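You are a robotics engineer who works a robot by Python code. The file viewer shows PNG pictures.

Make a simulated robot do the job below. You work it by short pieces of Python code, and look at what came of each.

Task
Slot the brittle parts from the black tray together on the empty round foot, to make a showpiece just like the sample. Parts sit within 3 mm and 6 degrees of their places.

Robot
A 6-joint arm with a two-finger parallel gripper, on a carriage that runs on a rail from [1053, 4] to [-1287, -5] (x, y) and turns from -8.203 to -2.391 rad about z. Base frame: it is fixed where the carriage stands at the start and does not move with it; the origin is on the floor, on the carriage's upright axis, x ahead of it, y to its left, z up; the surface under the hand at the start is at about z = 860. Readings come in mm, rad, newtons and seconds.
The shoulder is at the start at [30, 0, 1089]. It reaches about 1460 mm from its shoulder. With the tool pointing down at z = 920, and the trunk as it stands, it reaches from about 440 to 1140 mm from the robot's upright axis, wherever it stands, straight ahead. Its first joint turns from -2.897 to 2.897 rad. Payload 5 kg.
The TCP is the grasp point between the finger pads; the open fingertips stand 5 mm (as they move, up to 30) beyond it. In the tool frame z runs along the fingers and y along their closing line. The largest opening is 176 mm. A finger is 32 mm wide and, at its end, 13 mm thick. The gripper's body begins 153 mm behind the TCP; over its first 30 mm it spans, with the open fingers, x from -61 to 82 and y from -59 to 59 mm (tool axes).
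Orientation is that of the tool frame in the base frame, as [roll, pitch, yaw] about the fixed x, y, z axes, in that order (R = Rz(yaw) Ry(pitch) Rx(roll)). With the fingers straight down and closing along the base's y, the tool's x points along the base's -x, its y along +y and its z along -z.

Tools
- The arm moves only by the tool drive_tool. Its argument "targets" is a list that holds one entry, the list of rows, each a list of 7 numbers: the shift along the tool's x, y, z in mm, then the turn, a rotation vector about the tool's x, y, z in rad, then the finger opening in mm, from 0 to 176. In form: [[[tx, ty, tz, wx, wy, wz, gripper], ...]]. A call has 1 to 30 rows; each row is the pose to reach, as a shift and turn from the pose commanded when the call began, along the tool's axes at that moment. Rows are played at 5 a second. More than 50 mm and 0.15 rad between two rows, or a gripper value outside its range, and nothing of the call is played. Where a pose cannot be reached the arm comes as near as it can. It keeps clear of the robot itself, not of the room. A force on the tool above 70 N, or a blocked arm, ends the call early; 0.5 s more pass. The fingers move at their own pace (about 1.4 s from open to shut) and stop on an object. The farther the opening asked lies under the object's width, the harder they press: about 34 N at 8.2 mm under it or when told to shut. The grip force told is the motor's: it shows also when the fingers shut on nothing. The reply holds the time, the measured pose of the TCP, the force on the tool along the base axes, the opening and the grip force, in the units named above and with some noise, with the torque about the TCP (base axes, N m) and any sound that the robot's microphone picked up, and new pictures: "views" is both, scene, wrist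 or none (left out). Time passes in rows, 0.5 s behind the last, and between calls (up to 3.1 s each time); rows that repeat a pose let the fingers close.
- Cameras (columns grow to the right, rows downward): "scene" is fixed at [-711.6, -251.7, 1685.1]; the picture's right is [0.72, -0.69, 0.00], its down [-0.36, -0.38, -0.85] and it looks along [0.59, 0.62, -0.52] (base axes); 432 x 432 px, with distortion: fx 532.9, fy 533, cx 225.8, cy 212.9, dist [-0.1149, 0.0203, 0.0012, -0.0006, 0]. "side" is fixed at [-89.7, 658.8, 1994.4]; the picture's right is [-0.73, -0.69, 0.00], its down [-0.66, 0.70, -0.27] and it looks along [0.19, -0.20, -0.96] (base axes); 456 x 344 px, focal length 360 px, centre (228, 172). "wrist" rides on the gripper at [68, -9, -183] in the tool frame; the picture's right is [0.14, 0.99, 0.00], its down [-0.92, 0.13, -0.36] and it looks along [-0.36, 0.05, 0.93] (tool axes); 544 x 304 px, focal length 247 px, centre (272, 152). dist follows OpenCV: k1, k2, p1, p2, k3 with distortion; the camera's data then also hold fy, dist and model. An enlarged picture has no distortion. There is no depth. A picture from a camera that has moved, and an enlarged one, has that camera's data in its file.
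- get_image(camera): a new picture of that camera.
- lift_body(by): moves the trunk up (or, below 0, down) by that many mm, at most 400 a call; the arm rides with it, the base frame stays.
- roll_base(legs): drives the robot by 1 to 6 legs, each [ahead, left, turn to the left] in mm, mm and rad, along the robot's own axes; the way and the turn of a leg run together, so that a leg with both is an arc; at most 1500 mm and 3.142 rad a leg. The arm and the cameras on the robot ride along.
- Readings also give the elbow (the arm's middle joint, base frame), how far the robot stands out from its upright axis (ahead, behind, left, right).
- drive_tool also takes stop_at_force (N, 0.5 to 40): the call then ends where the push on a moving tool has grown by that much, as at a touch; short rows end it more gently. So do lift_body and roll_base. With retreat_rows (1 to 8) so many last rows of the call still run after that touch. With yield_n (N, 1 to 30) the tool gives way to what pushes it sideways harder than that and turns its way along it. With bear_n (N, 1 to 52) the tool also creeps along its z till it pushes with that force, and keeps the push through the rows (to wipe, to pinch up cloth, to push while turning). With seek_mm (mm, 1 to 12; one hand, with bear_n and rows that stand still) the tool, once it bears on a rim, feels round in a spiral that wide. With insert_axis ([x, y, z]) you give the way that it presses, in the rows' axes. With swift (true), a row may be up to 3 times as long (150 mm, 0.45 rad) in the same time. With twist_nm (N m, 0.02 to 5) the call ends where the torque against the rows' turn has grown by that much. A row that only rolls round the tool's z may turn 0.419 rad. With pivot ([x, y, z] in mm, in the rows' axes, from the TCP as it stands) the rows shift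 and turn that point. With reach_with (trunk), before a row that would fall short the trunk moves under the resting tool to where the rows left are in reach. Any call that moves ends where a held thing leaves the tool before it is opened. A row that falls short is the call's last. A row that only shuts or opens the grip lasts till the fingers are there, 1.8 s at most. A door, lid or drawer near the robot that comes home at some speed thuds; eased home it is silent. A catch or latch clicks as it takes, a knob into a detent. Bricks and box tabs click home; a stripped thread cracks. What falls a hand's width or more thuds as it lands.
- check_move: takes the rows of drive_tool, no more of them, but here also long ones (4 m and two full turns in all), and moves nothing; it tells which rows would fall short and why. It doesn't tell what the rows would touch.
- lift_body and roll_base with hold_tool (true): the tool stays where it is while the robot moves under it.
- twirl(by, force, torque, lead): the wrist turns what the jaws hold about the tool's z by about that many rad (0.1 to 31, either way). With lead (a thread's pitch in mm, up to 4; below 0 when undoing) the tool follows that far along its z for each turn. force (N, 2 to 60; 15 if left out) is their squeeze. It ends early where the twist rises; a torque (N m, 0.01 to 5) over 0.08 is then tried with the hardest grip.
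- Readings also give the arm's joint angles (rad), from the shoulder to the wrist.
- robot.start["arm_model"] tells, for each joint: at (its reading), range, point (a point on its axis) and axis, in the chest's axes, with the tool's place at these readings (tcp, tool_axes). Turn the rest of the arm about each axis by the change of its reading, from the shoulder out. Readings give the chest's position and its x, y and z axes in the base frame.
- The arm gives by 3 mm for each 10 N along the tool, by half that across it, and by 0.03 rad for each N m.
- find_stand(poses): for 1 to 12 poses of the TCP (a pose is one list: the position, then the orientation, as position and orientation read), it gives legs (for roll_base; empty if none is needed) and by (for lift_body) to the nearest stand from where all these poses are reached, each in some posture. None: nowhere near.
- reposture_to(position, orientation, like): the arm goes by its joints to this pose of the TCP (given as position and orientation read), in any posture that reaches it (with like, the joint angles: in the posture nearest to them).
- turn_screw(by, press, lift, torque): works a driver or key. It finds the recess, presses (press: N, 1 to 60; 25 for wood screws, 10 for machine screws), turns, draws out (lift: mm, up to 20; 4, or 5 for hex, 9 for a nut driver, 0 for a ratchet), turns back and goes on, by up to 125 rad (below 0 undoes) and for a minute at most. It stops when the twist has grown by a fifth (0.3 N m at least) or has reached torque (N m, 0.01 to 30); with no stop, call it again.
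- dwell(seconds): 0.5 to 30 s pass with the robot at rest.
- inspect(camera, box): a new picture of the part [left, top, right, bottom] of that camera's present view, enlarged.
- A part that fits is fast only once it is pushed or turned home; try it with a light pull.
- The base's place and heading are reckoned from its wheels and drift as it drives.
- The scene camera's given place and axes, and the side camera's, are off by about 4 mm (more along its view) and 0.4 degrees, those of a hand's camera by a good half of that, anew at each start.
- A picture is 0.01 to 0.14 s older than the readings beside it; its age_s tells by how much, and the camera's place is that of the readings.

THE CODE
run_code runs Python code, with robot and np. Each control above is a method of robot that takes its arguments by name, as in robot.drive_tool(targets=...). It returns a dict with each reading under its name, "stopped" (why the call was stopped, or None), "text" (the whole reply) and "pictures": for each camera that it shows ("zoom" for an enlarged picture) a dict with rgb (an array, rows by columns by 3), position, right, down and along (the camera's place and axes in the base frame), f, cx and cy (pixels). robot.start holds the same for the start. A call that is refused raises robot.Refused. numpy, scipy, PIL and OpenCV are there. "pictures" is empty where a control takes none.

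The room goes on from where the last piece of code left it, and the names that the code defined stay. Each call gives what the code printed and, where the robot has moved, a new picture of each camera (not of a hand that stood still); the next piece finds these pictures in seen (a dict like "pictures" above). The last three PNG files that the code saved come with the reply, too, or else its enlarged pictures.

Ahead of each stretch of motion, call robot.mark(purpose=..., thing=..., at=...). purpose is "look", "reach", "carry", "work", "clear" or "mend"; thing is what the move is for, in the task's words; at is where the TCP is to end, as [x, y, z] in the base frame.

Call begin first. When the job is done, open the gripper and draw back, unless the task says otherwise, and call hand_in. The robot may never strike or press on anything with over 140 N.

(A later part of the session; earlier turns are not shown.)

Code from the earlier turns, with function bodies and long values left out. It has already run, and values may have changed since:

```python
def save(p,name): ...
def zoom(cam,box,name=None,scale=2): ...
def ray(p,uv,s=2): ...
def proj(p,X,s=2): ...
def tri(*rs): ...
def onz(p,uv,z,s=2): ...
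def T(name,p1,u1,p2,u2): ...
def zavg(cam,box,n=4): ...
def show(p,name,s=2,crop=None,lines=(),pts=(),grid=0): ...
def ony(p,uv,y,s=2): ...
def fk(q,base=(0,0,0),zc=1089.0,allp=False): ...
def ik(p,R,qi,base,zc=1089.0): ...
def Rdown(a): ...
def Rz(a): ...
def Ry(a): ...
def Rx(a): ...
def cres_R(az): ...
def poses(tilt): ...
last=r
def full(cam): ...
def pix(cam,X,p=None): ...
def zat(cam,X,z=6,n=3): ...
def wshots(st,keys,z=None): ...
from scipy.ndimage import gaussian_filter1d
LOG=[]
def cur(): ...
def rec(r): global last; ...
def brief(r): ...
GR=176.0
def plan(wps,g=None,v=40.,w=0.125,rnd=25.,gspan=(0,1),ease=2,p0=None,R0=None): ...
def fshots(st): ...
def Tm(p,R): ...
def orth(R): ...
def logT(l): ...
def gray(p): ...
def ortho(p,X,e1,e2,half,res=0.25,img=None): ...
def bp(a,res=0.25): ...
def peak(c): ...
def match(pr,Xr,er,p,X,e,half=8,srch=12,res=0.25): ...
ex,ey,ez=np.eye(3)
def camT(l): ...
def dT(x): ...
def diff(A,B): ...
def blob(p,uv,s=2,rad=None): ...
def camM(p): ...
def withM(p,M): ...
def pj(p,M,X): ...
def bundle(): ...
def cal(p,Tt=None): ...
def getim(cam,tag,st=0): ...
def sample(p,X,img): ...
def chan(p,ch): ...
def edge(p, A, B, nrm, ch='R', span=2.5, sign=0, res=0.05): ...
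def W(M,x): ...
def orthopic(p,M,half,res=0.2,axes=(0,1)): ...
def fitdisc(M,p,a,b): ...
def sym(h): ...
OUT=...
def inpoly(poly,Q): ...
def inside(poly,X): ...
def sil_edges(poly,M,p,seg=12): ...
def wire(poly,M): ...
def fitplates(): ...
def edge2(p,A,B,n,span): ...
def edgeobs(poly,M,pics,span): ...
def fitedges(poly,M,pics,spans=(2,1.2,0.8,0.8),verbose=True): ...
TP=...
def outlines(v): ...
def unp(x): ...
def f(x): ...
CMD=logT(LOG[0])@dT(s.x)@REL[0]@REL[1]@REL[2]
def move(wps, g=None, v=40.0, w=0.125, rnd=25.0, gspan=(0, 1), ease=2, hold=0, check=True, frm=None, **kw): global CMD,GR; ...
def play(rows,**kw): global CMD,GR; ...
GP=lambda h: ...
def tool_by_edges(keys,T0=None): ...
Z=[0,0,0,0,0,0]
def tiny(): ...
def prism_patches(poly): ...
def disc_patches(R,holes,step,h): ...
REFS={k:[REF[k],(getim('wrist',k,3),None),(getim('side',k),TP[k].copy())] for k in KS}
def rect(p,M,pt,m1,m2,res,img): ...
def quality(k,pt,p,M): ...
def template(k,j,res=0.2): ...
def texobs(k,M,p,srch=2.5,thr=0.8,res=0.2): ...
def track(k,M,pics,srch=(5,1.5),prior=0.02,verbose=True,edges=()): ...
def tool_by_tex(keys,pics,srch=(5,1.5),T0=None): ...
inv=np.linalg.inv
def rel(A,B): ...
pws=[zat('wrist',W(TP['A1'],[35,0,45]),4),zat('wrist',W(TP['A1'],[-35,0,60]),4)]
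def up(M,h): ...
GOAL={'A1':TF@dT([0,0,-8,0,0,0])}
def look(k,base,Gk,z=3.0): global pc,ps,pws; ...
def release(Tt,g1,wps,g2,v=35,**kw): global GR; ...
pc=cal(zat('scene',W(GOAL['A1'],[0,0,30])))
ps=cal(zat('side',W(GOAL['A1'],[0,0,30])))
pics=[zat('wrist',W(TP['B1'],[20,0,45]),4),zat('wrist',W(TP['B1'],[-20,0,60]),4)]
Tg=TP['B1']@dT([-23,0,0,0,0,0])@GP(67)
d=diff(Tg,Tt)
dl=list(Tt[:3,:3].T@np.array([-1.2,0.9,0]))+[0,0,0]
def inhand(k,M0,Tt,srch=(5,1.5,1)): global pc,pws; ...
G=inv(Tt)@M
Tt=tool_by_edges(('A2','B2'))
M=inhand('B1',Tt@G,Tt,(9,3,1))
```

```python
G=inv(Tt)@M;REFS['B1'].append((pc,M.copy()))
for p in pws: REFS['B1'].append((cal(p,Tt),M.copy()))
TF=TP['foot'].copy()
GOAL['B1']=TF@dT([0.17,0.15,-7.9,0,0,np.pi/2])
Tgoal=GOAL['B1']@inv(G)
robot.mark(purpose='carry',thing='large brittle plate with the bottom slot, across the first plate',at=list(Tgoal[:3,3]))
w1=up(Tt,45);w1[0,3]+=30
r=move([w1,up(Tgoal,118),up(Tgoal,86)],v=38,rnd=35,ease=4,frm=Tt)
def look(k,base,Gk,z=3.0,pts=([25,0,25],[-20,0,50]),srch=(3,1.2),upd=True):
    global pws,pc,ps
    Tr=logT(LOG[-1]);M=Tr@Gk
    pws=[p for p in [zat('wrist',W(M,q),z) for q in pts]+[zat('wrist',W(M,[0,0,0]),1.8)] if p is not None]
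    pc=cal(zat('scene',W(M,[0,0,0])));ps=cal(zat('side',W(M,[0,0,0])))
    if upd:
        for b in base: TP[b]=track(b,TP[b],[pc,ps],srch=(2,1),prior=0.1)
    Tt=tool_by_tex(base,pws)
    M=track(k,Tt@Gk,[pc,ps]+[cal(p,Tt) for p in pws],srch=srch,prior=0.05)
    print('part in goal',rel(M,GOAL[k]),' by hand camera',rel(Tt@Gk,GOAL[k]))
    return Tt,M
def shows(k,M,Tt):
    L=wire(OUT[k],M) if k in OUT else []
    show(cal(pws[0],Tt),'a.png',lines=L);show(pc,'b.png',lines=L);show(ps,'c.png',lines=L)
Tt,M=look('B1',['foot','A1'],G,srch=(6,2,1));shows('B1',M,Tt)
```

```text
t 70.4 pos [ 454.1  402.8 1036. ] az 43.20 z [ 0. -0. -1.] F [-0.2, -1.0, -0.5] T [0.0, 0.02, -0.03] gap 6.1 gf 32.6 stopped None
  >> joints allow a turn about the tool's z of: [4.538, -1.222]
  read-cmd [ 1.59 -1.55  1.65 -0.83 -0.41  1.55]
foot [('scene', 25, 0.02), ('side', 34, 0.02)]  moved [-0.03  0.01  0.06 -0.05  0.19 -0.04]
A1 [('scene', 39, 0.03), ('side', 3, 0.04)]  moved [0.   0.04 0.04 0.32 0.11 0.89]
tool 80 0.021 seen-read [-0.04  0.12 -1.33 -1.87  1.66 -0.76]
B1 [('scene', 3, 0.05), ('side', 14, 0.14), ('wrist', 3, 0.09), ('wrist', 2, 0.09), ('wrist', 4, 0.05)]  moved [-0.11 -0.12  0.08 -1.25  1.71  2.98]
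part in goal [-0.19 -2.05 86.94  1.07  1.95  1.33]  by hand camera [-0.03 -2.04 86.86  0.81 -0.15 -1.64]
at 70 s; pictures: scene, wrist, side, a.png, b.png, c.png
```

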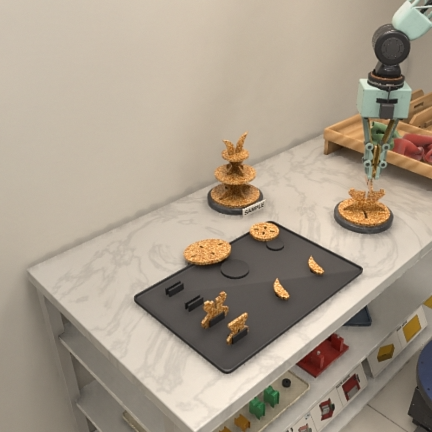

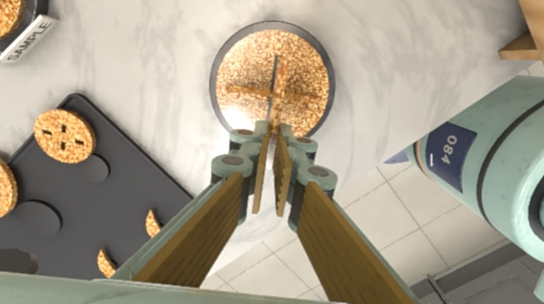

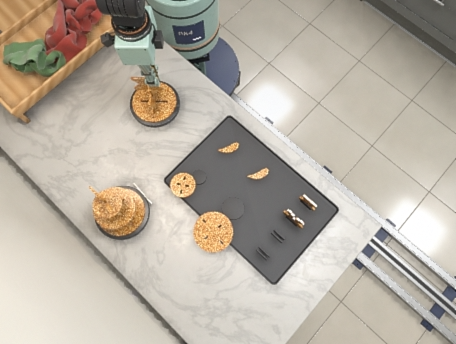

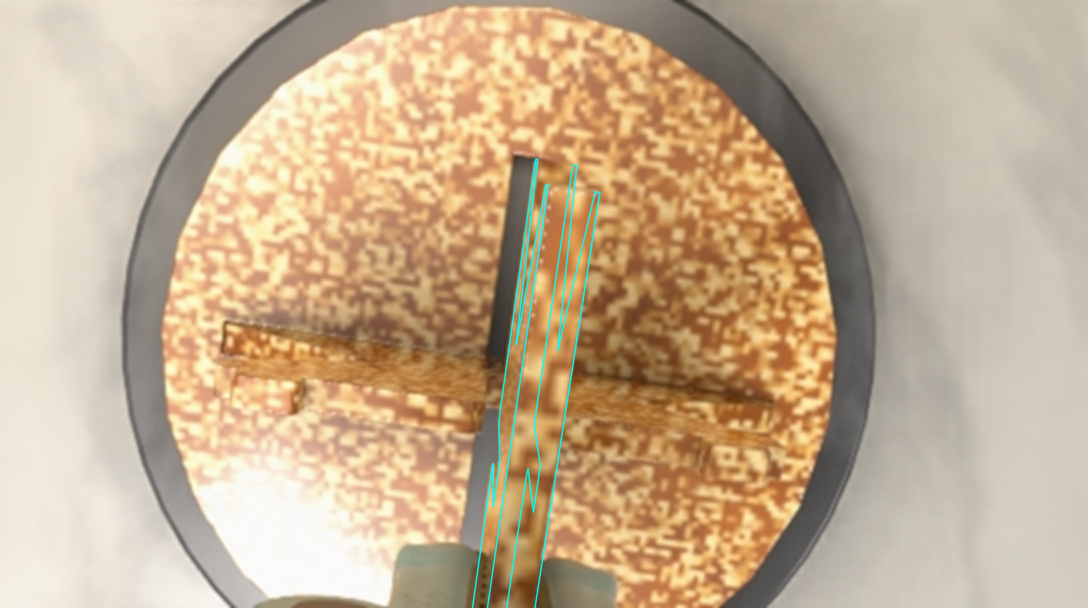

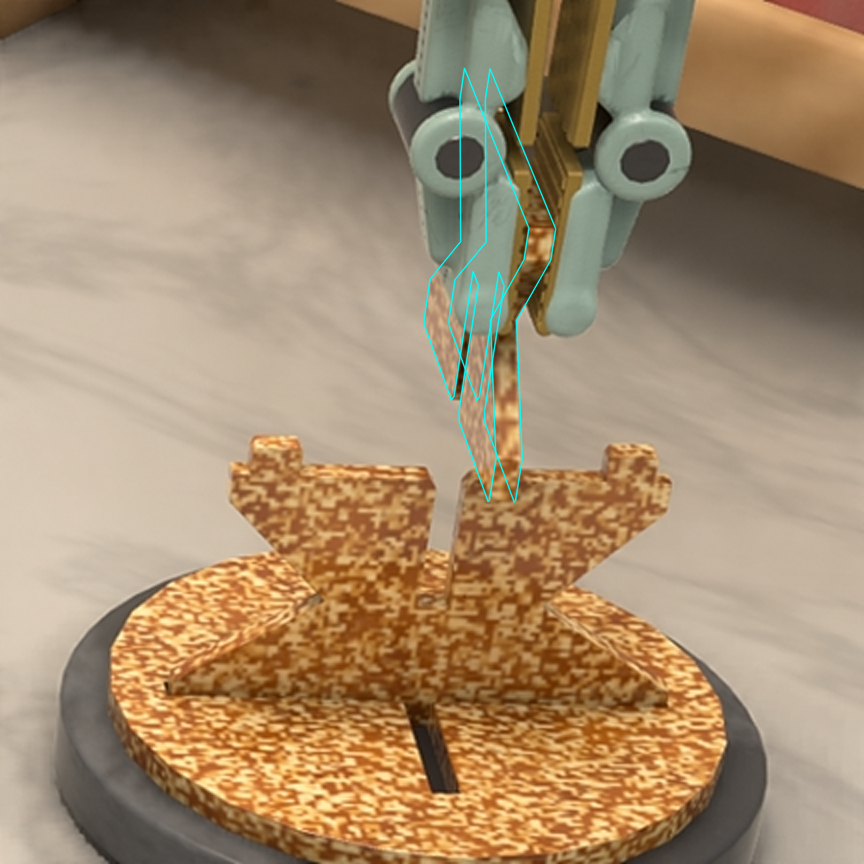

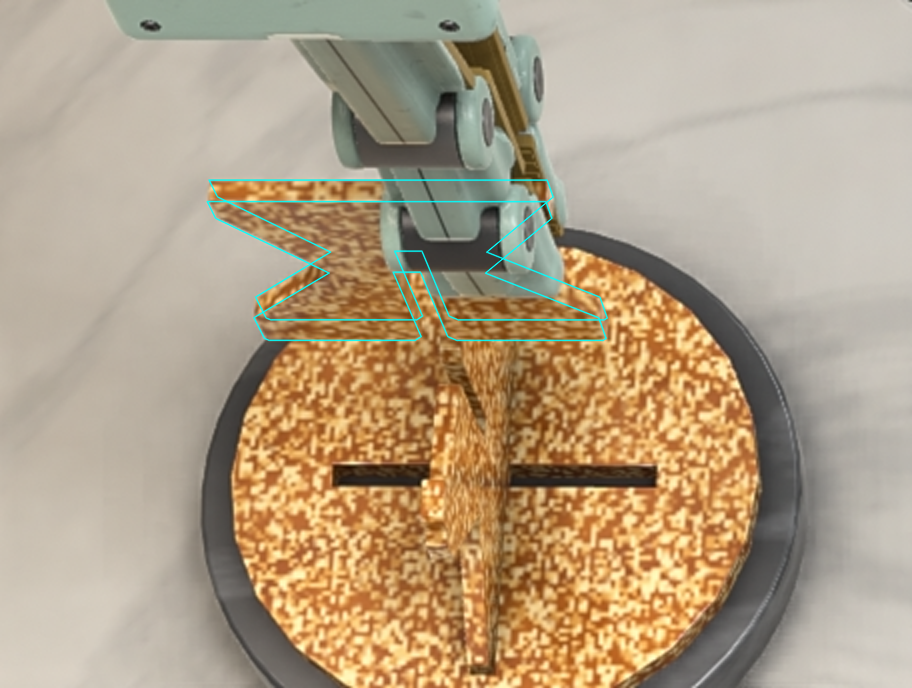

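```python
def mid(A,B,f=0.5):
    x=rel(B,A);x[3:]/=1000;return A@dT(x*f)
def step(k,M,Tt,h,v=6,via=None,force=3,off=(0,0),rot=1.0,**kw):
    Gk=inv(Tt)@M;e=rel(M,GOAL[k]);tg=lambda z:GOAL[k]@dT(np.r_[off[0],off[1],z,e[3:]/1000*(1-rot)])@inv(Gk)
    wps=([tg(via)] if via is not None else [])+[tg(h)]
    if force: kw['stop_at_force']=force
    return move(wps,v=v,w=0.02,ease=1,rnd=2,frm=Tt,**kw)
M=mid(M,Tt@G)
r=step('B1',M,Tt,72,via=77,rot=0)
Tt,M=look('B1',['foot','A1'],G);tiny()
```

```text
t 71.7 pos [ 453.6  405.  1021.2] az 43.20 z [-0. -0. -1.] F [0.3, -0.1, -0.7] T [0.01, 0.04, 0.02] gap 6.1 gf 32.2 stopped None
  >> joints allow a turn about the tool's z of: [4.538, -1.222]
  read-cmd [ 2.39 -0.95  1.75 -2.2   1.05  1.55]
foot [('scene', 25, 0.02), ('side', 33, 0.01)]  moved [ 0.07 -0.03 -0.12  0.18 -0.23  0.14]
A1 [('scene', 39, 0.03), ('side', 3, 0.02)]  moved [ 0.03 -0.09 -0.06 -0.7   0.36 -0.77]
tool 73 0.019 seen-read [-1.02  0.6  -1.99 -0.42  0.86 -1.47]
B1 [('scene', 3, 0.08), ('side', 12, 0.07), ('wrist', 3, 0.07), ('wrist', 2, 0.09), ('wrist', 4, 0.05)]  moved [-0.05 -0.09  0.13 -1.27  1.09  3.45]
part in goal [ 0.61  0.92 71.53  1.13  1.94  1.09]  by hand camera [ 0.7   0.94 71.39  1.32  0.27 -2.36]
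at 72 s; pictures: scene, wrist, side, t.png
```

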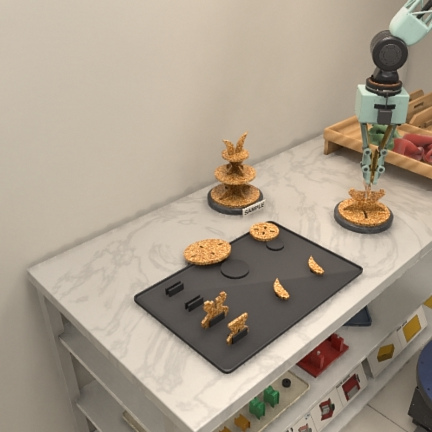

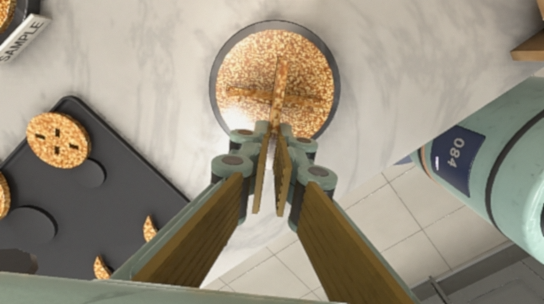

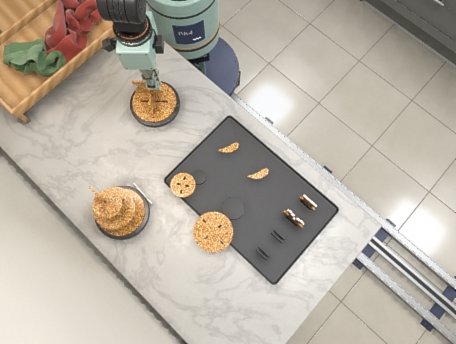

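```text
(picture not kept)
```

```python
HIST=[]
def hist(): HIST.append((last['clock'],diff(Tt,CMD)));print('seen-cmd',HIST[-1][1],last['joint angles'])
hist()
M=mid(M,Tt@G)
r=step('B1',M,Tt,39,via=69,rot=0,off=(0.1,0.15))
Tt,M=look('B1',['foot','A1'],G);hist();tiny()
```

```text
seen-cmd [ 1.37 -0.35 -0.24 -2.61  1.91  0.07] [0.304, 0.215, 0.0, 2.321, 0.005, 0.607, -1.674]
t 73.7 pos [451.9 405.1 987.7] az 43.20 z [-0. -0. -1.] F [-0.3, -0.3, -0.1] T [0.02, 0.03, 0.02] gap 6.1 gf 32.5 stopped None
  >> joints allow a turn about the tool's z of: [4.538, -1.222]
  read-cmd [ 0.51  0.02  0.71 -2.2   1.05  1.55]
foot [('scene', 25, 0.03), ('side', 28, 0.03)]  moved [-0.02  0.01  0.05 -0.07  0.02 -0.26]
A1 [('scene', 32, 0.03), ('side', 3, 0.06)]  moved [-0.02  0.05  0.01  0.08 -0.01  0.33]
tool 64 0.023 seen-read [ 0.36  0.29 -1.12  0.18  1.67 -1.41]
B1 [('scene', 2, 0.07), ('side', 14, 0.11), ('wrist', 3, 0.06), ('wrist', 2, 0.08), ('wrist', 4, 0.07)]  moved [-0.08 -0.18 -0.14 -1.69  1.08  3.38]
part in goal [ 0.15  1.   38.61  1.82  2.4   1.08]  by hand camera [ 0.33  1.08 38.76  2.31  0.45 -2.3 ]
seen-cmd [ 0.87  0.31 -0.41 -2.01  2.72  0.13] [0.302, 0.262, 0.0, 2.353, 0.005, 0.525, -1.674]
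at 74 s; pictures: scene, wrist, side, t.png
```

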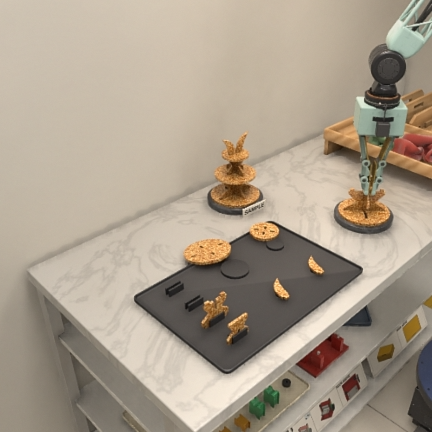

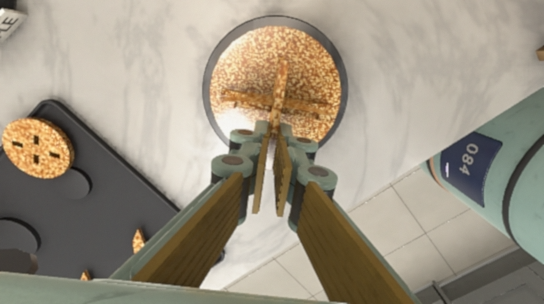

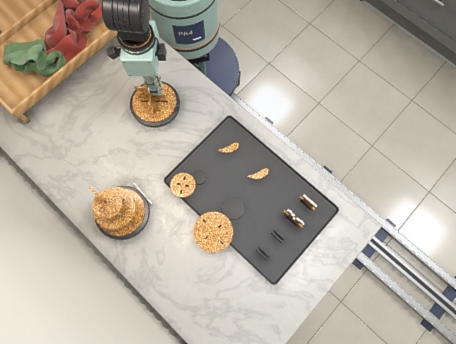

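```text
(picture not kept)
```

```python
M=mid(M,Tt@G)
r=step('B1',M,Tt,10.5,via=37,v=4,rot=0,force=4)
Tt,M=look('B1',['foot','A1'],G);hist();print('A1',rel(TP['A1'],GOAL['A1']));show(pc,'a.png')
```

```text
t 75.9 pos [452.3 404.2 959.6] az 43.20 z [-0. -0. -1.] F [1.1, 1.0, -0.8] T [-0.04, -0.05, -0.01] gap 6.1 gf 32.4 stopped None
  >> joints allow a turn about the tool's z of: [4.712, -1.222]
  read-cmd [ 0.3  -0.01  0.79 -2.2   1.05  1.55]
foot [('scene', 25, 0.03), ('side', 29, 0.02)]  moved [ 0.05 -0.03 -0.09  0.08 -0.09  0.34]
A1 [('scene', 21, 0.05), ('side', 3, 0.05)]  moved [-0.19  0.14 -0.01 -0.8  -0.17  0.41]
tool 54 0.026 seen-read [ 0.52  0.25 -1.17  1.44 -0.28 -1.3 ]
B1 [('scene', 2, 0.04), ('side', 11, 0.1), ('wrist', 3, 0.05), ('wrist', 2, 0.04), ('wrist', 4, 0.01)]  moved [-0.14 -0.02  0.09 -0.97  2.19  4.46]
part in goal [ 0.14  0.06 10.75  2.69  0.44  2.27]  by hand camera [ 0.26 -0.02 10.66  1.9  -1.83 -2.18]
seen-cmd [ 0.82  0.24 -0.38 -0.76  0.77  0.25] [0.302, 0.305, 0.0, 2.379, 0.007, 0.459, -1.674]
A1 [ 0.11  0.23  0.16 -0.32 -0.63 -0.37]
at 76 s; pictures: scene, wrist, side, a.png
```

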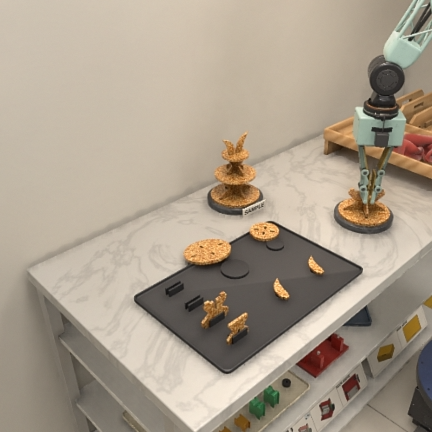

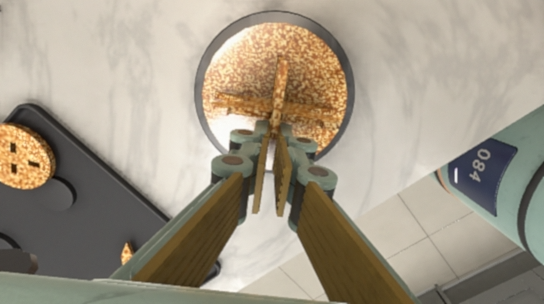

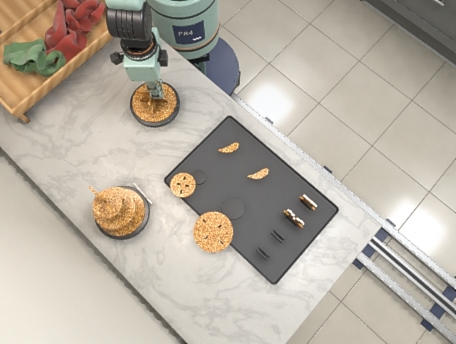

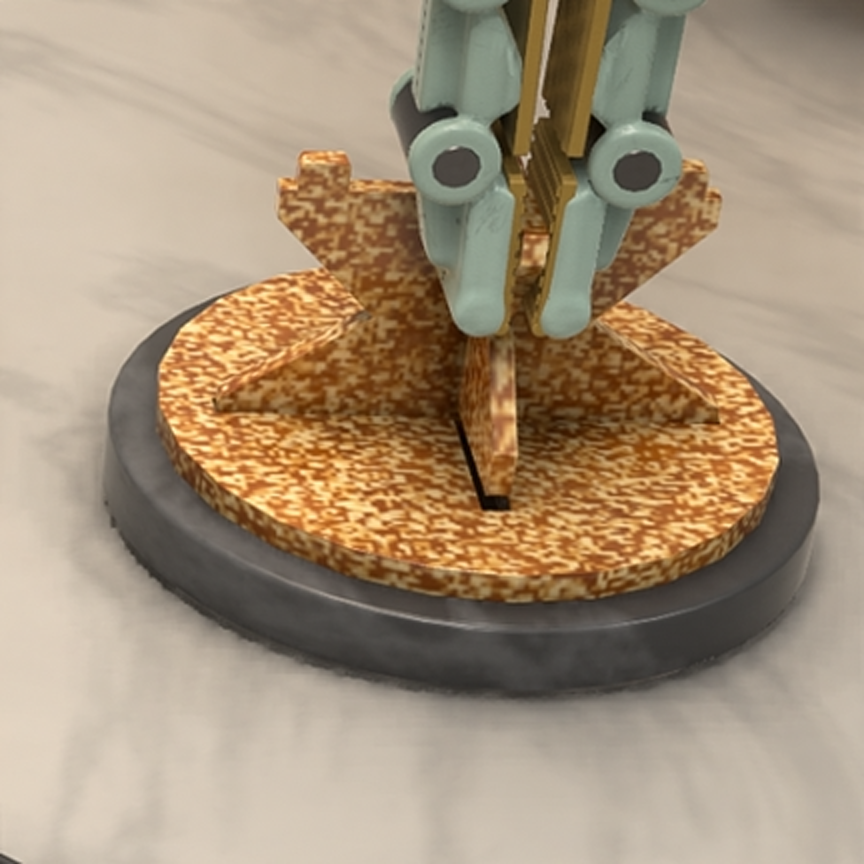

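```python
M=mid(M,Tt@G)
r=step('B1',M,Tt,0.7,v=1.1,rot=0,force=4,off=(0.0,0.1))
Tt,M=look('B1',['foot','A1'],G);hist();print('A1',rel(TP['A1'],GOAL['A1']));show(pc,'a.png')
```

```text
t 78.4 pos [451.9 404.4 950.1] az 43.20 z [-0. -0. -1.] F [-0.4, 0.1, -1.5] T [-0.05, -0.05, 0.01] gap 6.1 gf 32.2 stopped None
  >> joints allow a turn about the tool's z of: [4.712, -1.222]
  read-cmd [ 0.1   0.27  1.3  -2.2   1.05  1.55]
foot [('scene', 25, 0.03), ('side', 29, 0.03)]  moved [-0.12  0.04  0.17 -0.32  0.26 -0.33]
A1 [('scene', 15, 0.03), ('side', 4, 0.05)]  moved [ 0.06  0.03  0.06  1.33 -0.26  2.4 ]
tool 54 0.02 seen-read [ 0.92  0.23 -1.23  0.52  1.9  -1.57]
B1 [('scene', 1, 0.04), ('side', 10, 0.09), ('wrist', 3, 0.08), ('wrist', 2, 0.04), ('wrist', 4, 0.06)]  moved [-0.12 -0.08  0.01 -0.98  1.39  3.86]
part in goal [0.1  0.19 1.06 2.94 2.08 1.4 ]  by hand camera [ 0.24  0.16  1.05  2.71  0.39 -2.45]
seen-cmd [ 1.02  0.5   0.07 -1.68  2.95 -0.02] [0.302, 0.321, 0.0, 2.388, 0.007, 0.433, -1.676]
A1 [0.13 0.3  0.22 0.78 0.17 2.03]
at 78 s; pictures: scene, wrist, side, a.png
```

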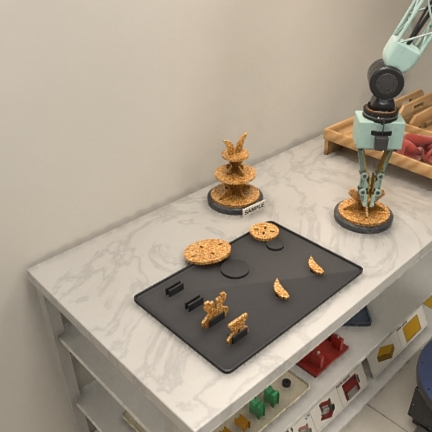

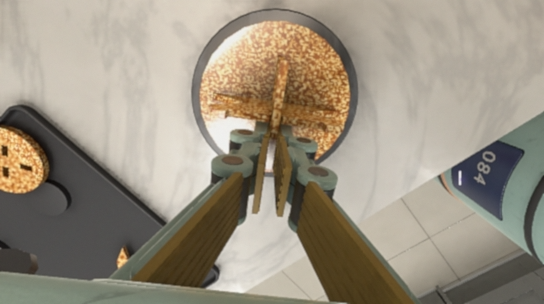

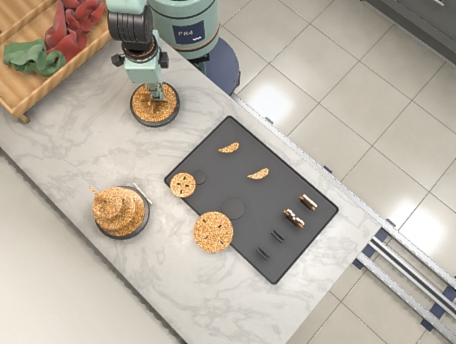

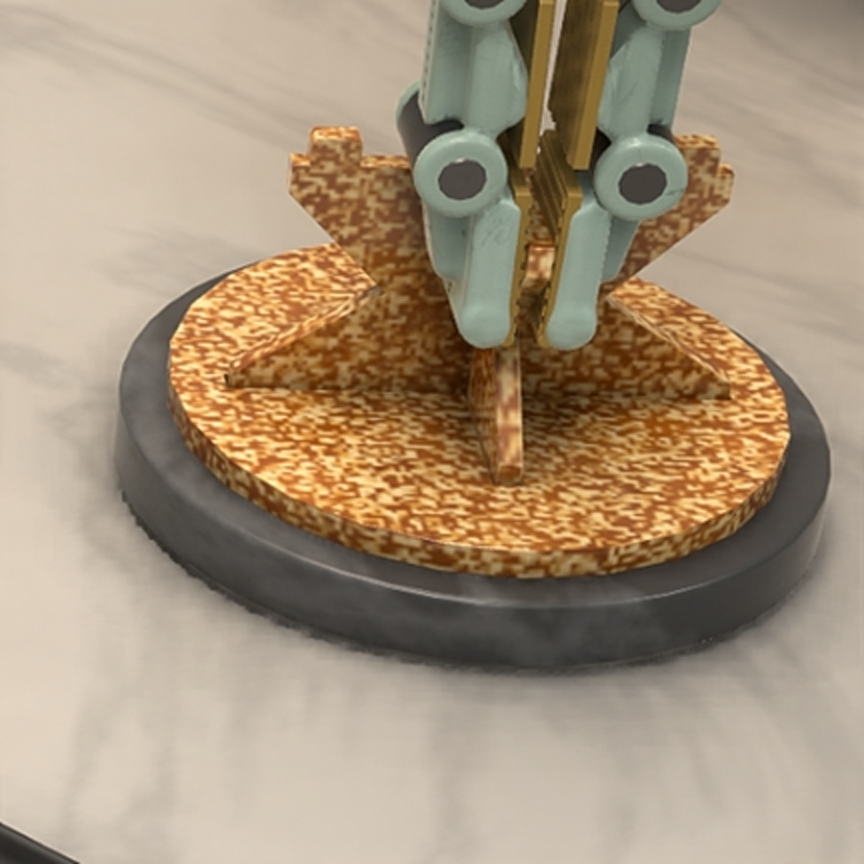

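```python
for k,R_ in (('D1',62),('D2',40)):
    p=getim('side',k);M_=TP[k];an=np.radians(np.arange(0,360,1.0));rr=[]
    for a in an:
        n=np.array([np.cos(a),np.sin(a),0]);t=np.array([-n[1],n[0],0])
        d=edge2(p,W(M_,n*R_-0.5*t),W(M_,n*R_+0.5*t),M_[:3,:3]@n,3);rr.append(np.nan if d is None else R_+d)
    rr=np.array(rr);ok=np.isfinite(rr);rr=np.interp(an,an[ok],rr[ok],period=2*np.pi);hp=rr-gaussian_filter1d(rr,8,mode='wrap');Fq=np.fft.rfft(hp)/180
    i=10+np.argmax(np.abs(Fq[10:60]));print(k,ok.sum(),np.percentile(rr,[10,50,90]),i,np.abs(Fq[i]),'vertex at',-np.degrees(np.angle(Fq[i]))/i)
pr=cal(zat('side',[110,590,873],10));pr2=cal(zat('scene',[110,590,873],10))
L=[np.array([[60,y,873],[160,y+0.6,873]]) for y in (585,590,595)]
show(pr,'a.png',lines=L);show(pr2,'b.png',lines=L)
```

```text
D1 337 [61.44 61.71 62.24] 24 0.2903493463362733 vertex at 0.15800856595965604
D2 332 [39.65 39.89 41.6 ] 24 0.13240293925476315 vertex at 0.30533750647929775
at 78 s; pictures: a.png, b.png
```

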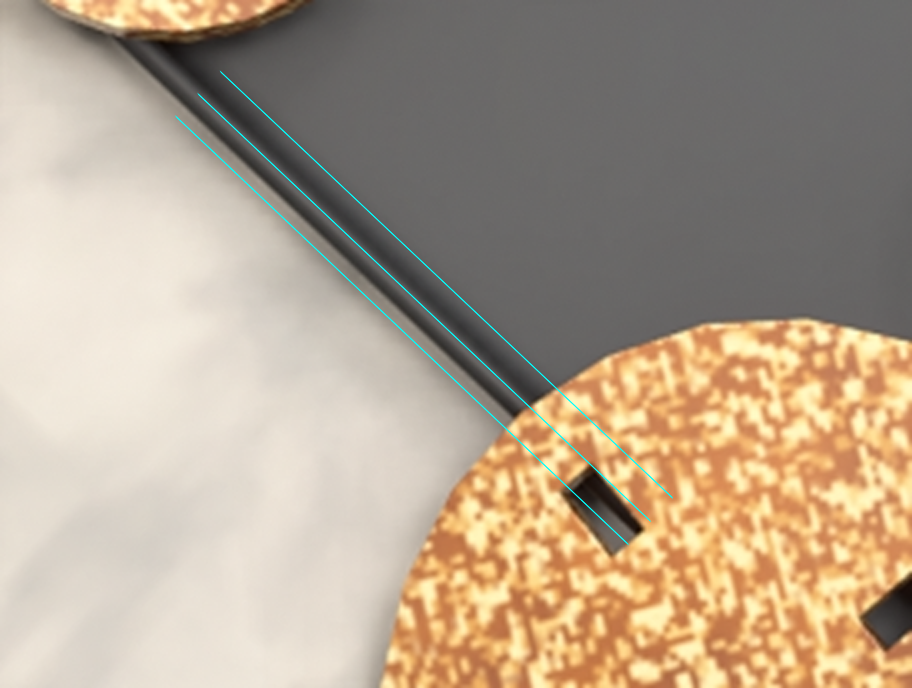

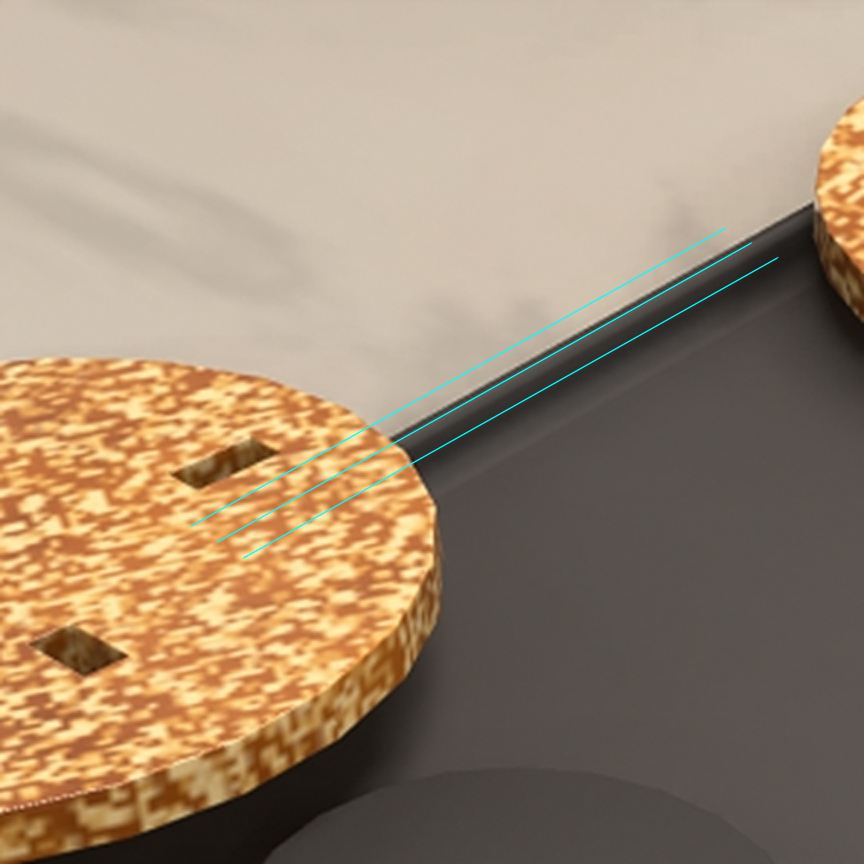

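```python
TP['B1']=M.copy()
robot.mark(purpose='clear',thing='large brittle plate with the bottom slot',at=list(up(Tt,65)[:3,3]))
r=release(Tt,24,[up(Tt,65)],24)
yl=TP['D1'][:3,:3]@Rz(-22.5)[:,0];zt=-ez+yl*yl[2];zt/=np.linalg.norm(zt);Rg=np.c_[np.cross(yl,zt),yl,zt]
Tg=Tm(W(TP['D1'],[0,0,-4])-14.2*zt,Rg);print(Tg)
robot.mark(purpose='reach',thing='large brittle disc',at=list(Tg[:3,3]))
w1=Tm([330,470,1018],mid(CMD,Tg,0.3)[:3,:3])
r=move([w1,Tg@dT([0,0,-70,0,0,0]),Tg@dT([0,0,-25,0,0,0])],g=137,v=42,rnd=45,ease=3,gspan=(0,0.8))
pc=cal(zat('scene',W(GOAL['A1'],[0,0,35])));ps=cal(zat('side',W(GOAL['A1'],[0,0,35])))
for k in ('A1','B1'): TP[k]=track(k,TP[k],[pc,ps],srch=(3,1));print(rel(TP[k],GOAL[k]))
pw=zat('wrist',TP['D1'][:3,3],2.2);Tt=tool_by_tex(['D1'],[pw]);print(rel(Tg,Tt));show(pc,'a.png');show(pw,'b.png')
```

```text
t 80.3 pos [ 453.1  404.2 1016.4] az 43.20 z [-0. -0. -1.] F [-0.8, -0.9, -0.1] T [-0.04, -0.04, -0.02] gap 23.8 gf 0.0 stopped None
  >> joints allow a turn about the tool's z of: [4.538, -1.222]
  read-cmd [1.49 0.18 2.6  0.04 0.4  1.54]
[[  0.49   0.87   0.08  22.83]
 [  0.87  -0.49  -0.04 599.62]
 [  0.     0.09  -1.   889.92]
 [  0.     0.     0.     1.  ]]
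t 83.9 pos [ 20.8 598.9 915.7] az 60.62 z [ 0.07 -0.05 -1.  ] F [0.4, 0.3, -0.1] T [-0.02, -0.03, -0.03] gap 136.2 gf 0.1 stopped None
  >> joints allow a turn about the tool's z of: [4.712, -1.222]
  read-cmd [-0.09 -1.81  0.88 -2.8   3.19 -1.37]
A1 [('scene', 37, 0.04), ('side', 6, 0.06)]  moved [ 0.02 -0.05 -0.07 -0.4   0.07 -0.69]
[ 0.19  0.28  0.15  0.45 -0.08  1.34]
B1 [('scene', 7, 0.06), ('side', 13, 0.08)]  moved [-0.03 -0.47 -1.16  0.26 -3.58  1.88]
[-0.24 -0.13 -0.1   0.68 -0.7   3.29]
tool 39 0.012 seen-read [-0.19  1.88 -0.53  0.63 -1.78  0.17]
[ 0.15  0.25 25.38 -0.17  2.67 -0.97]
at 84 s; pictures: scene, wrist, side, a.png, b.png
```

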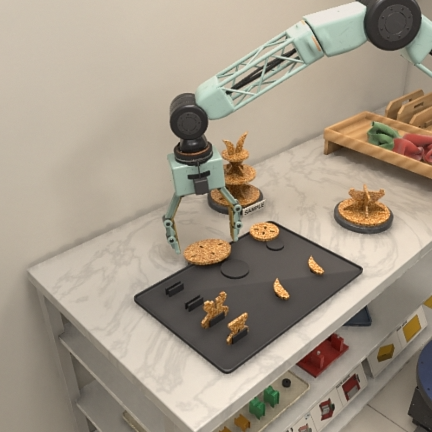

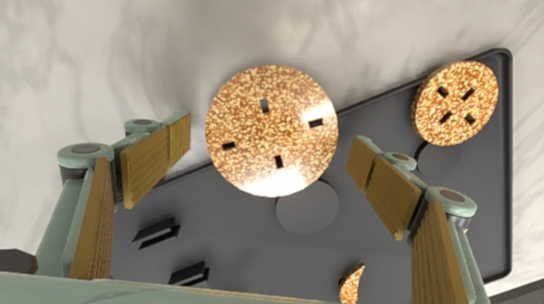

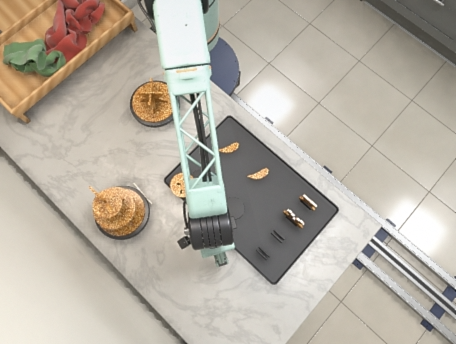

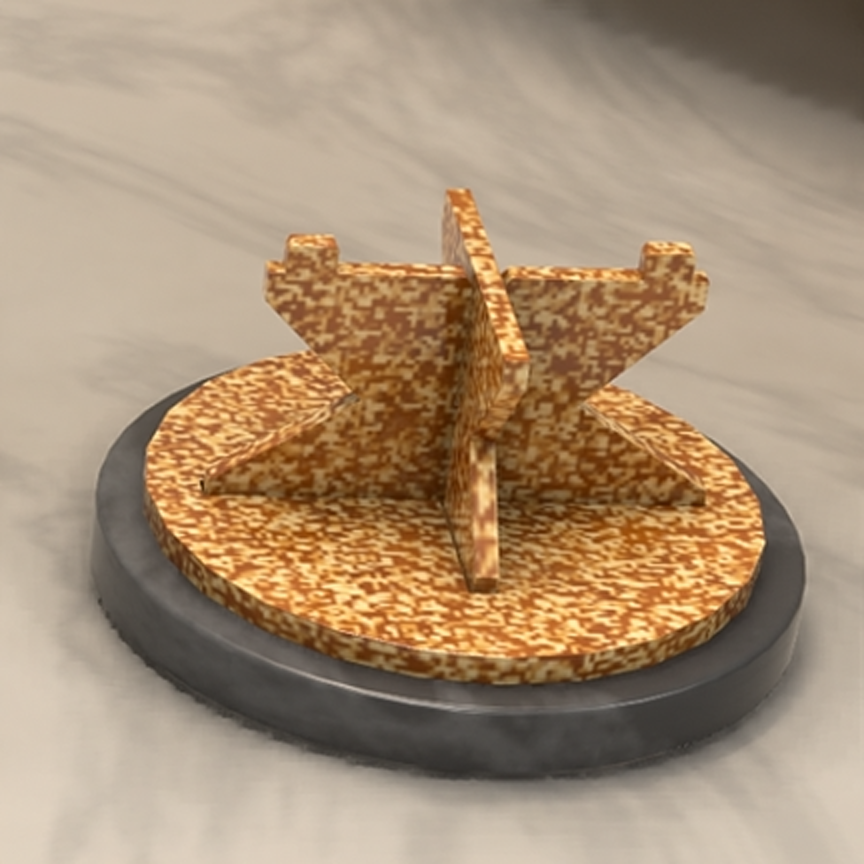

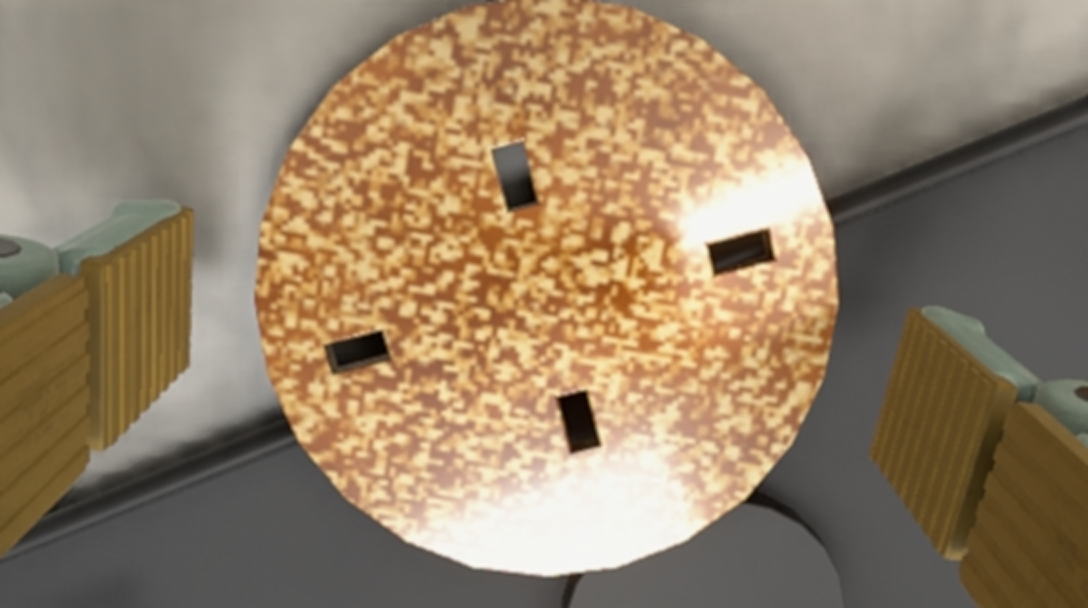

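```python
r=move([Tg],v=5,ease=1,frm=Tt,stop_at_force=4)
pw=zat('wrist',TP['D1'][:3,3],1.9);Tt=tool_by_tex(['D1'],[pw]);print(rel(Tg,Tt))
show(zat('scene',W(Tt,[0,0,10]),5),'a.png');show(pw,'b.png')
```

```text
t 85.8 pos [ 23.8 598.3 891.1] az 60.68 z [ 0.08 -0.04 -1.  ] F [0.5, 0.4, -0.4] T [-0.09, 0.06, -0.03] gap 136.2 gf 0.2 stopped None
  >> joints allow a turn about the tool's z of: [4.712, -1.222]
  read-cmd [ 0.65 -1.3   1.54  2.51  1.56 -1.56]
tool 35 0.014 seen-read [-0.3   0.98 -1.74 -2.6   0.39 -0.99]
[-0.03 -0.7  -0.62 -1.47 -1.42 -1.49]
at 86 s; pictures: scene, wrist, side, a.png, b.png
```

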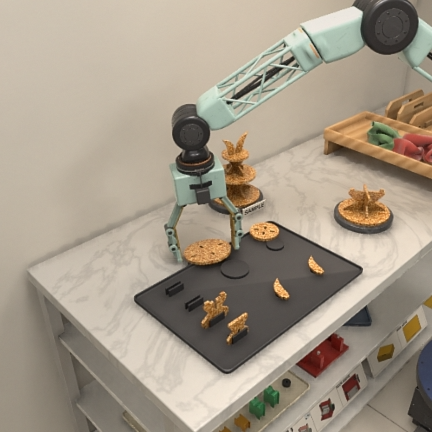

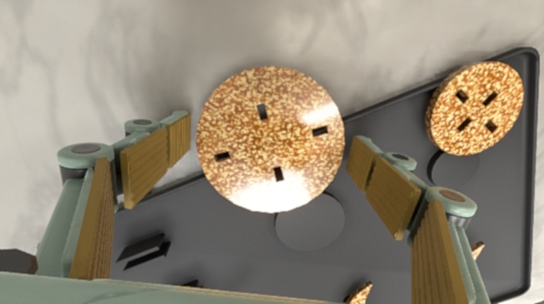

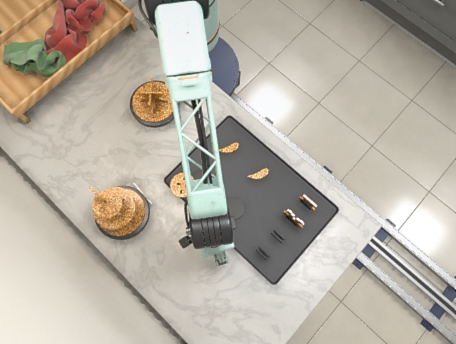

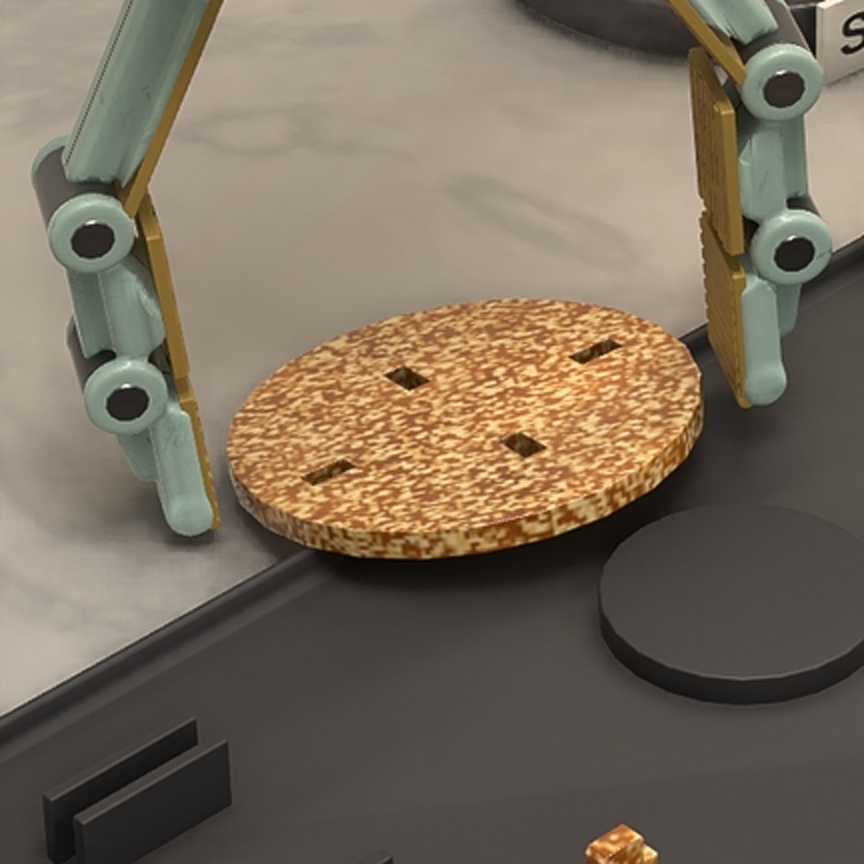

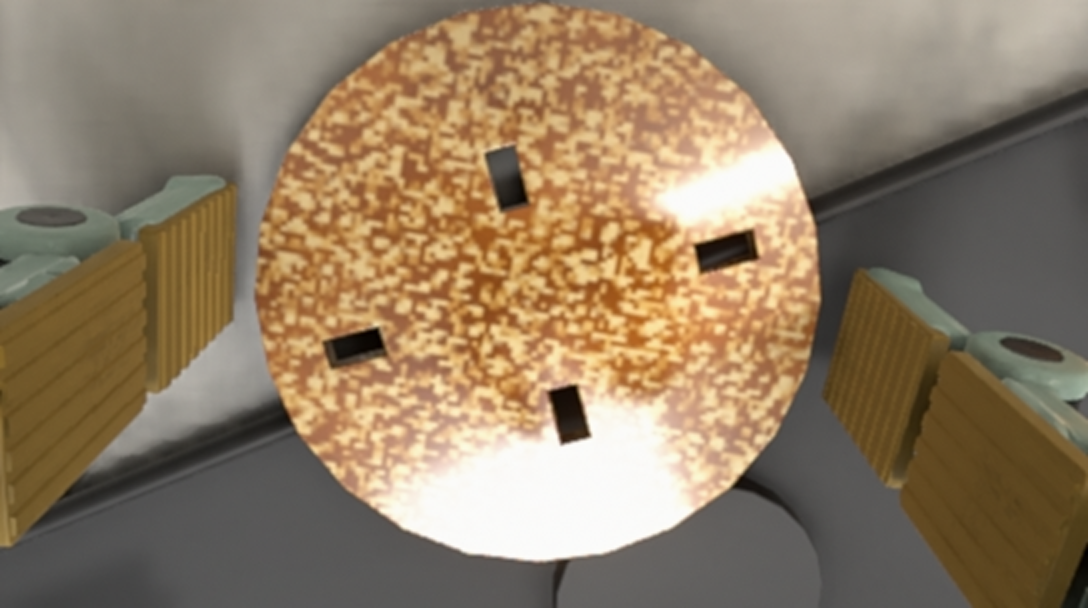

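```python
dl=[0,-0.6,0,0,0,0]
r=play([dl+[128],dl+[118],dl+[118]])
pc=cal(zat('scene',W(Tt,[0,0,10]),5));show(pc,'a.png');M=track('D1',TP['D1'],[pc],prior=0.1)
```

```text
t 87.0 pos [ 22.3 599.5 890.8] az 60.62 z [ 0.08 -0.04 -1.  ] F [-0.2, 1.1, 0.2] T [-0.02, -0.04, -0.01] gap 122.9 gf 16.1 stopped None
  >> mean force: [0.13, 0.33, 0.25]
  >> joints allow a turn about the tool's z of: [4.712, -1.222]
  read-cmd [-0.33 -0.4   1.29  2.4  -0.68 -2.56]
D1 [('scene', 48, 0.01)]  moved [ 0.05  0.03 -0.04  5.13  0.14 -0.56]
at 87 s; pictures: scene, wrist, side, a.png
```

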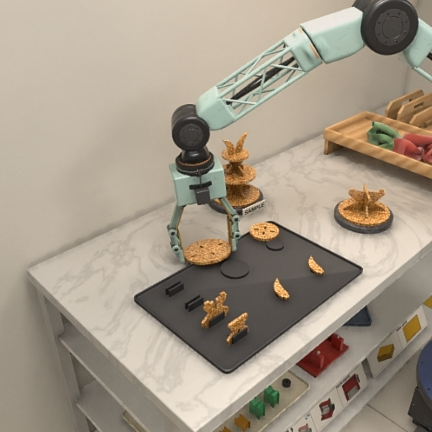

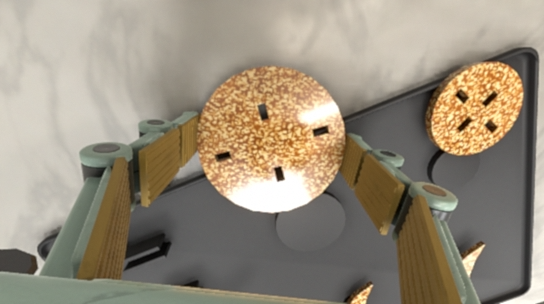

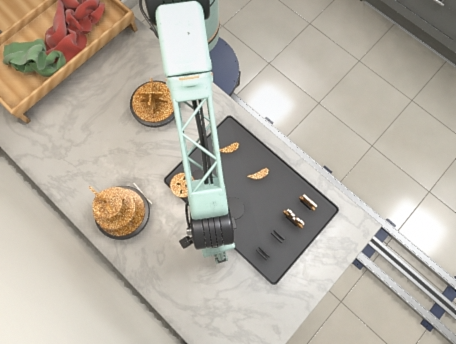

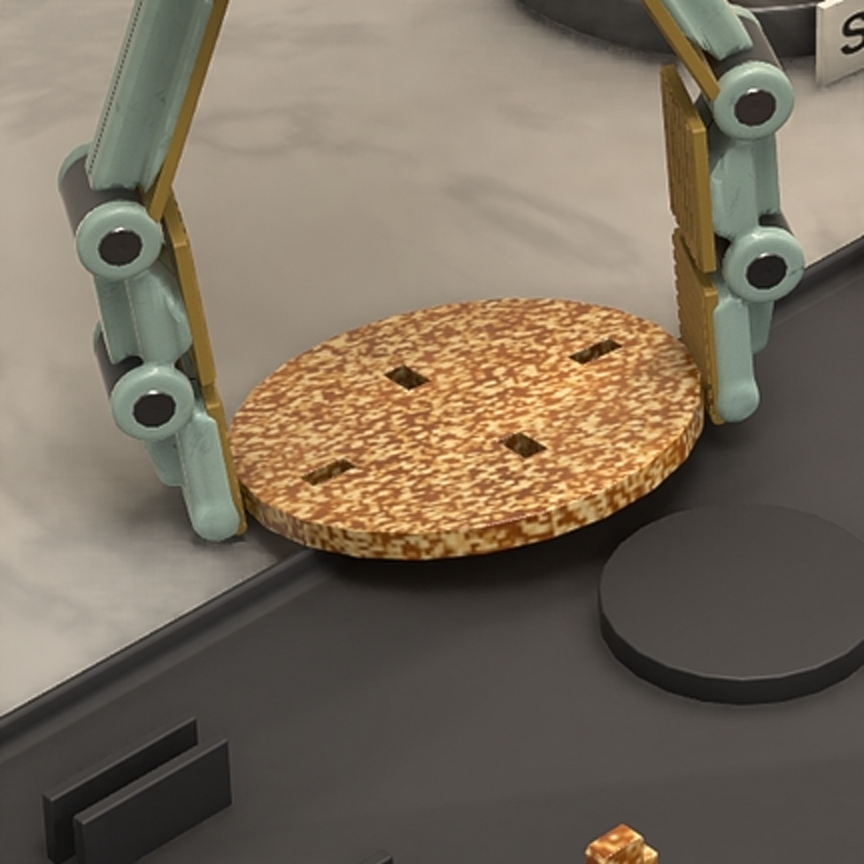

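```python
TP['D1']=M;Tt=tool_by_tex(['D1'],[zat('wrist',M[:3,3],1.9)]);G=inv(Tt)@M
GOAL['D1']=Tm(W(TP['A1'],[0,0,78]),TF[:3,:3]@Rz(0.05))
Tgoal=GOAL['D1']@inv(G)
robot.mark(purpose='carry',thing='large brittle disc, onto the tabs of the lower cross',at=list(Tgoal[:3,3]))
r=move([up(Tt,25)],v=8,ease=2,frm=Tt)
Tr=logT(LOG[-1]);pw=zat('wrist',W(Tr@G,[0,0,0]),1.9);M=track('D1',Tr@G,[cal(pw,Tr)]);print('slip',rel(M,Tr@G));tiny()
```

```text
tool 35 0.013 seen-read [ 0.58  0.07 -1.33  0.38 -0.41  0.55]
t 88.5 pos [ 21.8 599.4 915. ] az 60.62 z [ 0.08 -0.04 -1.  ] F [-0.8, -0.5, -1.3] T [0.02, 0.03, -0.01] gap 122.9 gf 16.5 stopped None
  >> joints allow a turn about the tool's z of: [4.712, -1.222]
  read-cmd [-0.86 -0.57  0.49  2.89  0.2  -2.56]
D1 [('wrist', 35, 0.02)]  moved [ 0.02  0.02  0.03 -0.18  0.19 -0.05]
slip [ 0.02  0.01  0.03 -0.2   0.18 -0.02]
at 88 s; pictures: scene, wrist, side, t.png
```

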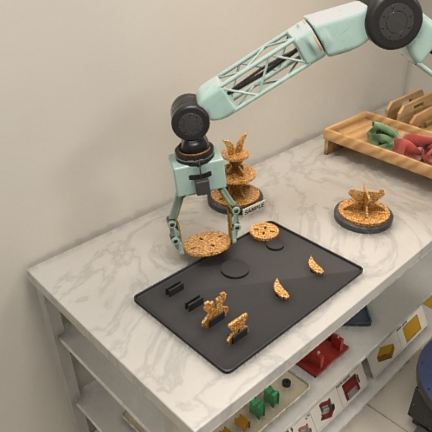

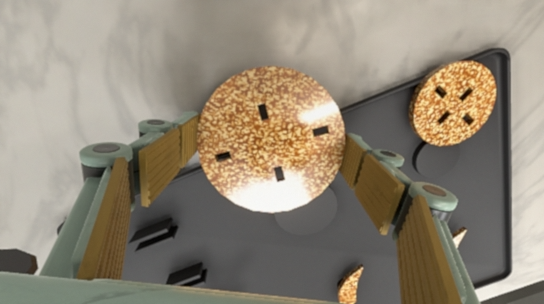

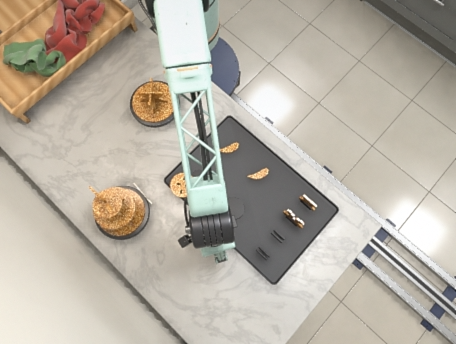

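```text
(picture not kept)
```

```python
w1=up(CMD,45);w1[0,3]+=35;w1[1,3]-=15
r=move([w1,up(Tgoal,55),up(Tgoal,22)],v=32,rnd=35,ease=4)
def lookd(k,Gk,srch=(5,1.2)):
    global pws,pc,ps
    Tr=logT(LOG[-1]);M=Tr@Gk
    pc=cal(zat('scene',W(M,[0,0,-20])));ps=cal(zat('side',W(M,[0,0,-10])));pws=[zat('wrist',M[:3,3],1.9 if k=='D1' else 2.8)]
    M=track(k,M,[pc,ps],srch=srch);TP[k]=M
    Tt=tool_by_tex([k],pws)
    print('part in goal',rel(M,GOAL[k]),'slip',rel(M,Tt@Gk));return Tt,M
Tt,M=lookd('D1',G);hist();shows('D1',M,Tt)
```

```text
t 93.1 pos [470.5 420.8 991.7] az 21.14 z [ 0.15  0.05 -0.99] F [1.0, -0.4, -1.8] T [0.01, -0.02, 0.0] gap 122.9 gf 16.7 stopped None
  >> joints allow a turn about the tool's z of: [4.014, -1.92]
  read-cmd [ 1.85  0.44  1.31 -4.67 -4.73  7.06]
D1 [('scene', 48, 0.01), ('side', 28, 0.02)]  moved [ 0.8  -0.28 -0.99  1.   -0.29 -2.63]
tool 33 0.01 seen-read [ 0.76 -0.26 -0.98 -0.37 -0.53 -2.3 ]
part in goal [ 1.74  2.05 22.32  1.13 -6.12  4.42] slip [ 0.03  0.02 -0.01  0.76  1.16 -0.34]
seen-cmd [ 2.6   0.19  0.32 -5.05 -5.26  4.77] [0.25, 0.283, 0.0, 2.316, -0.255, 0.62, -1.016]
at 93 s; pictures: scene, wrist, side, a.png, b.png, c.png
```

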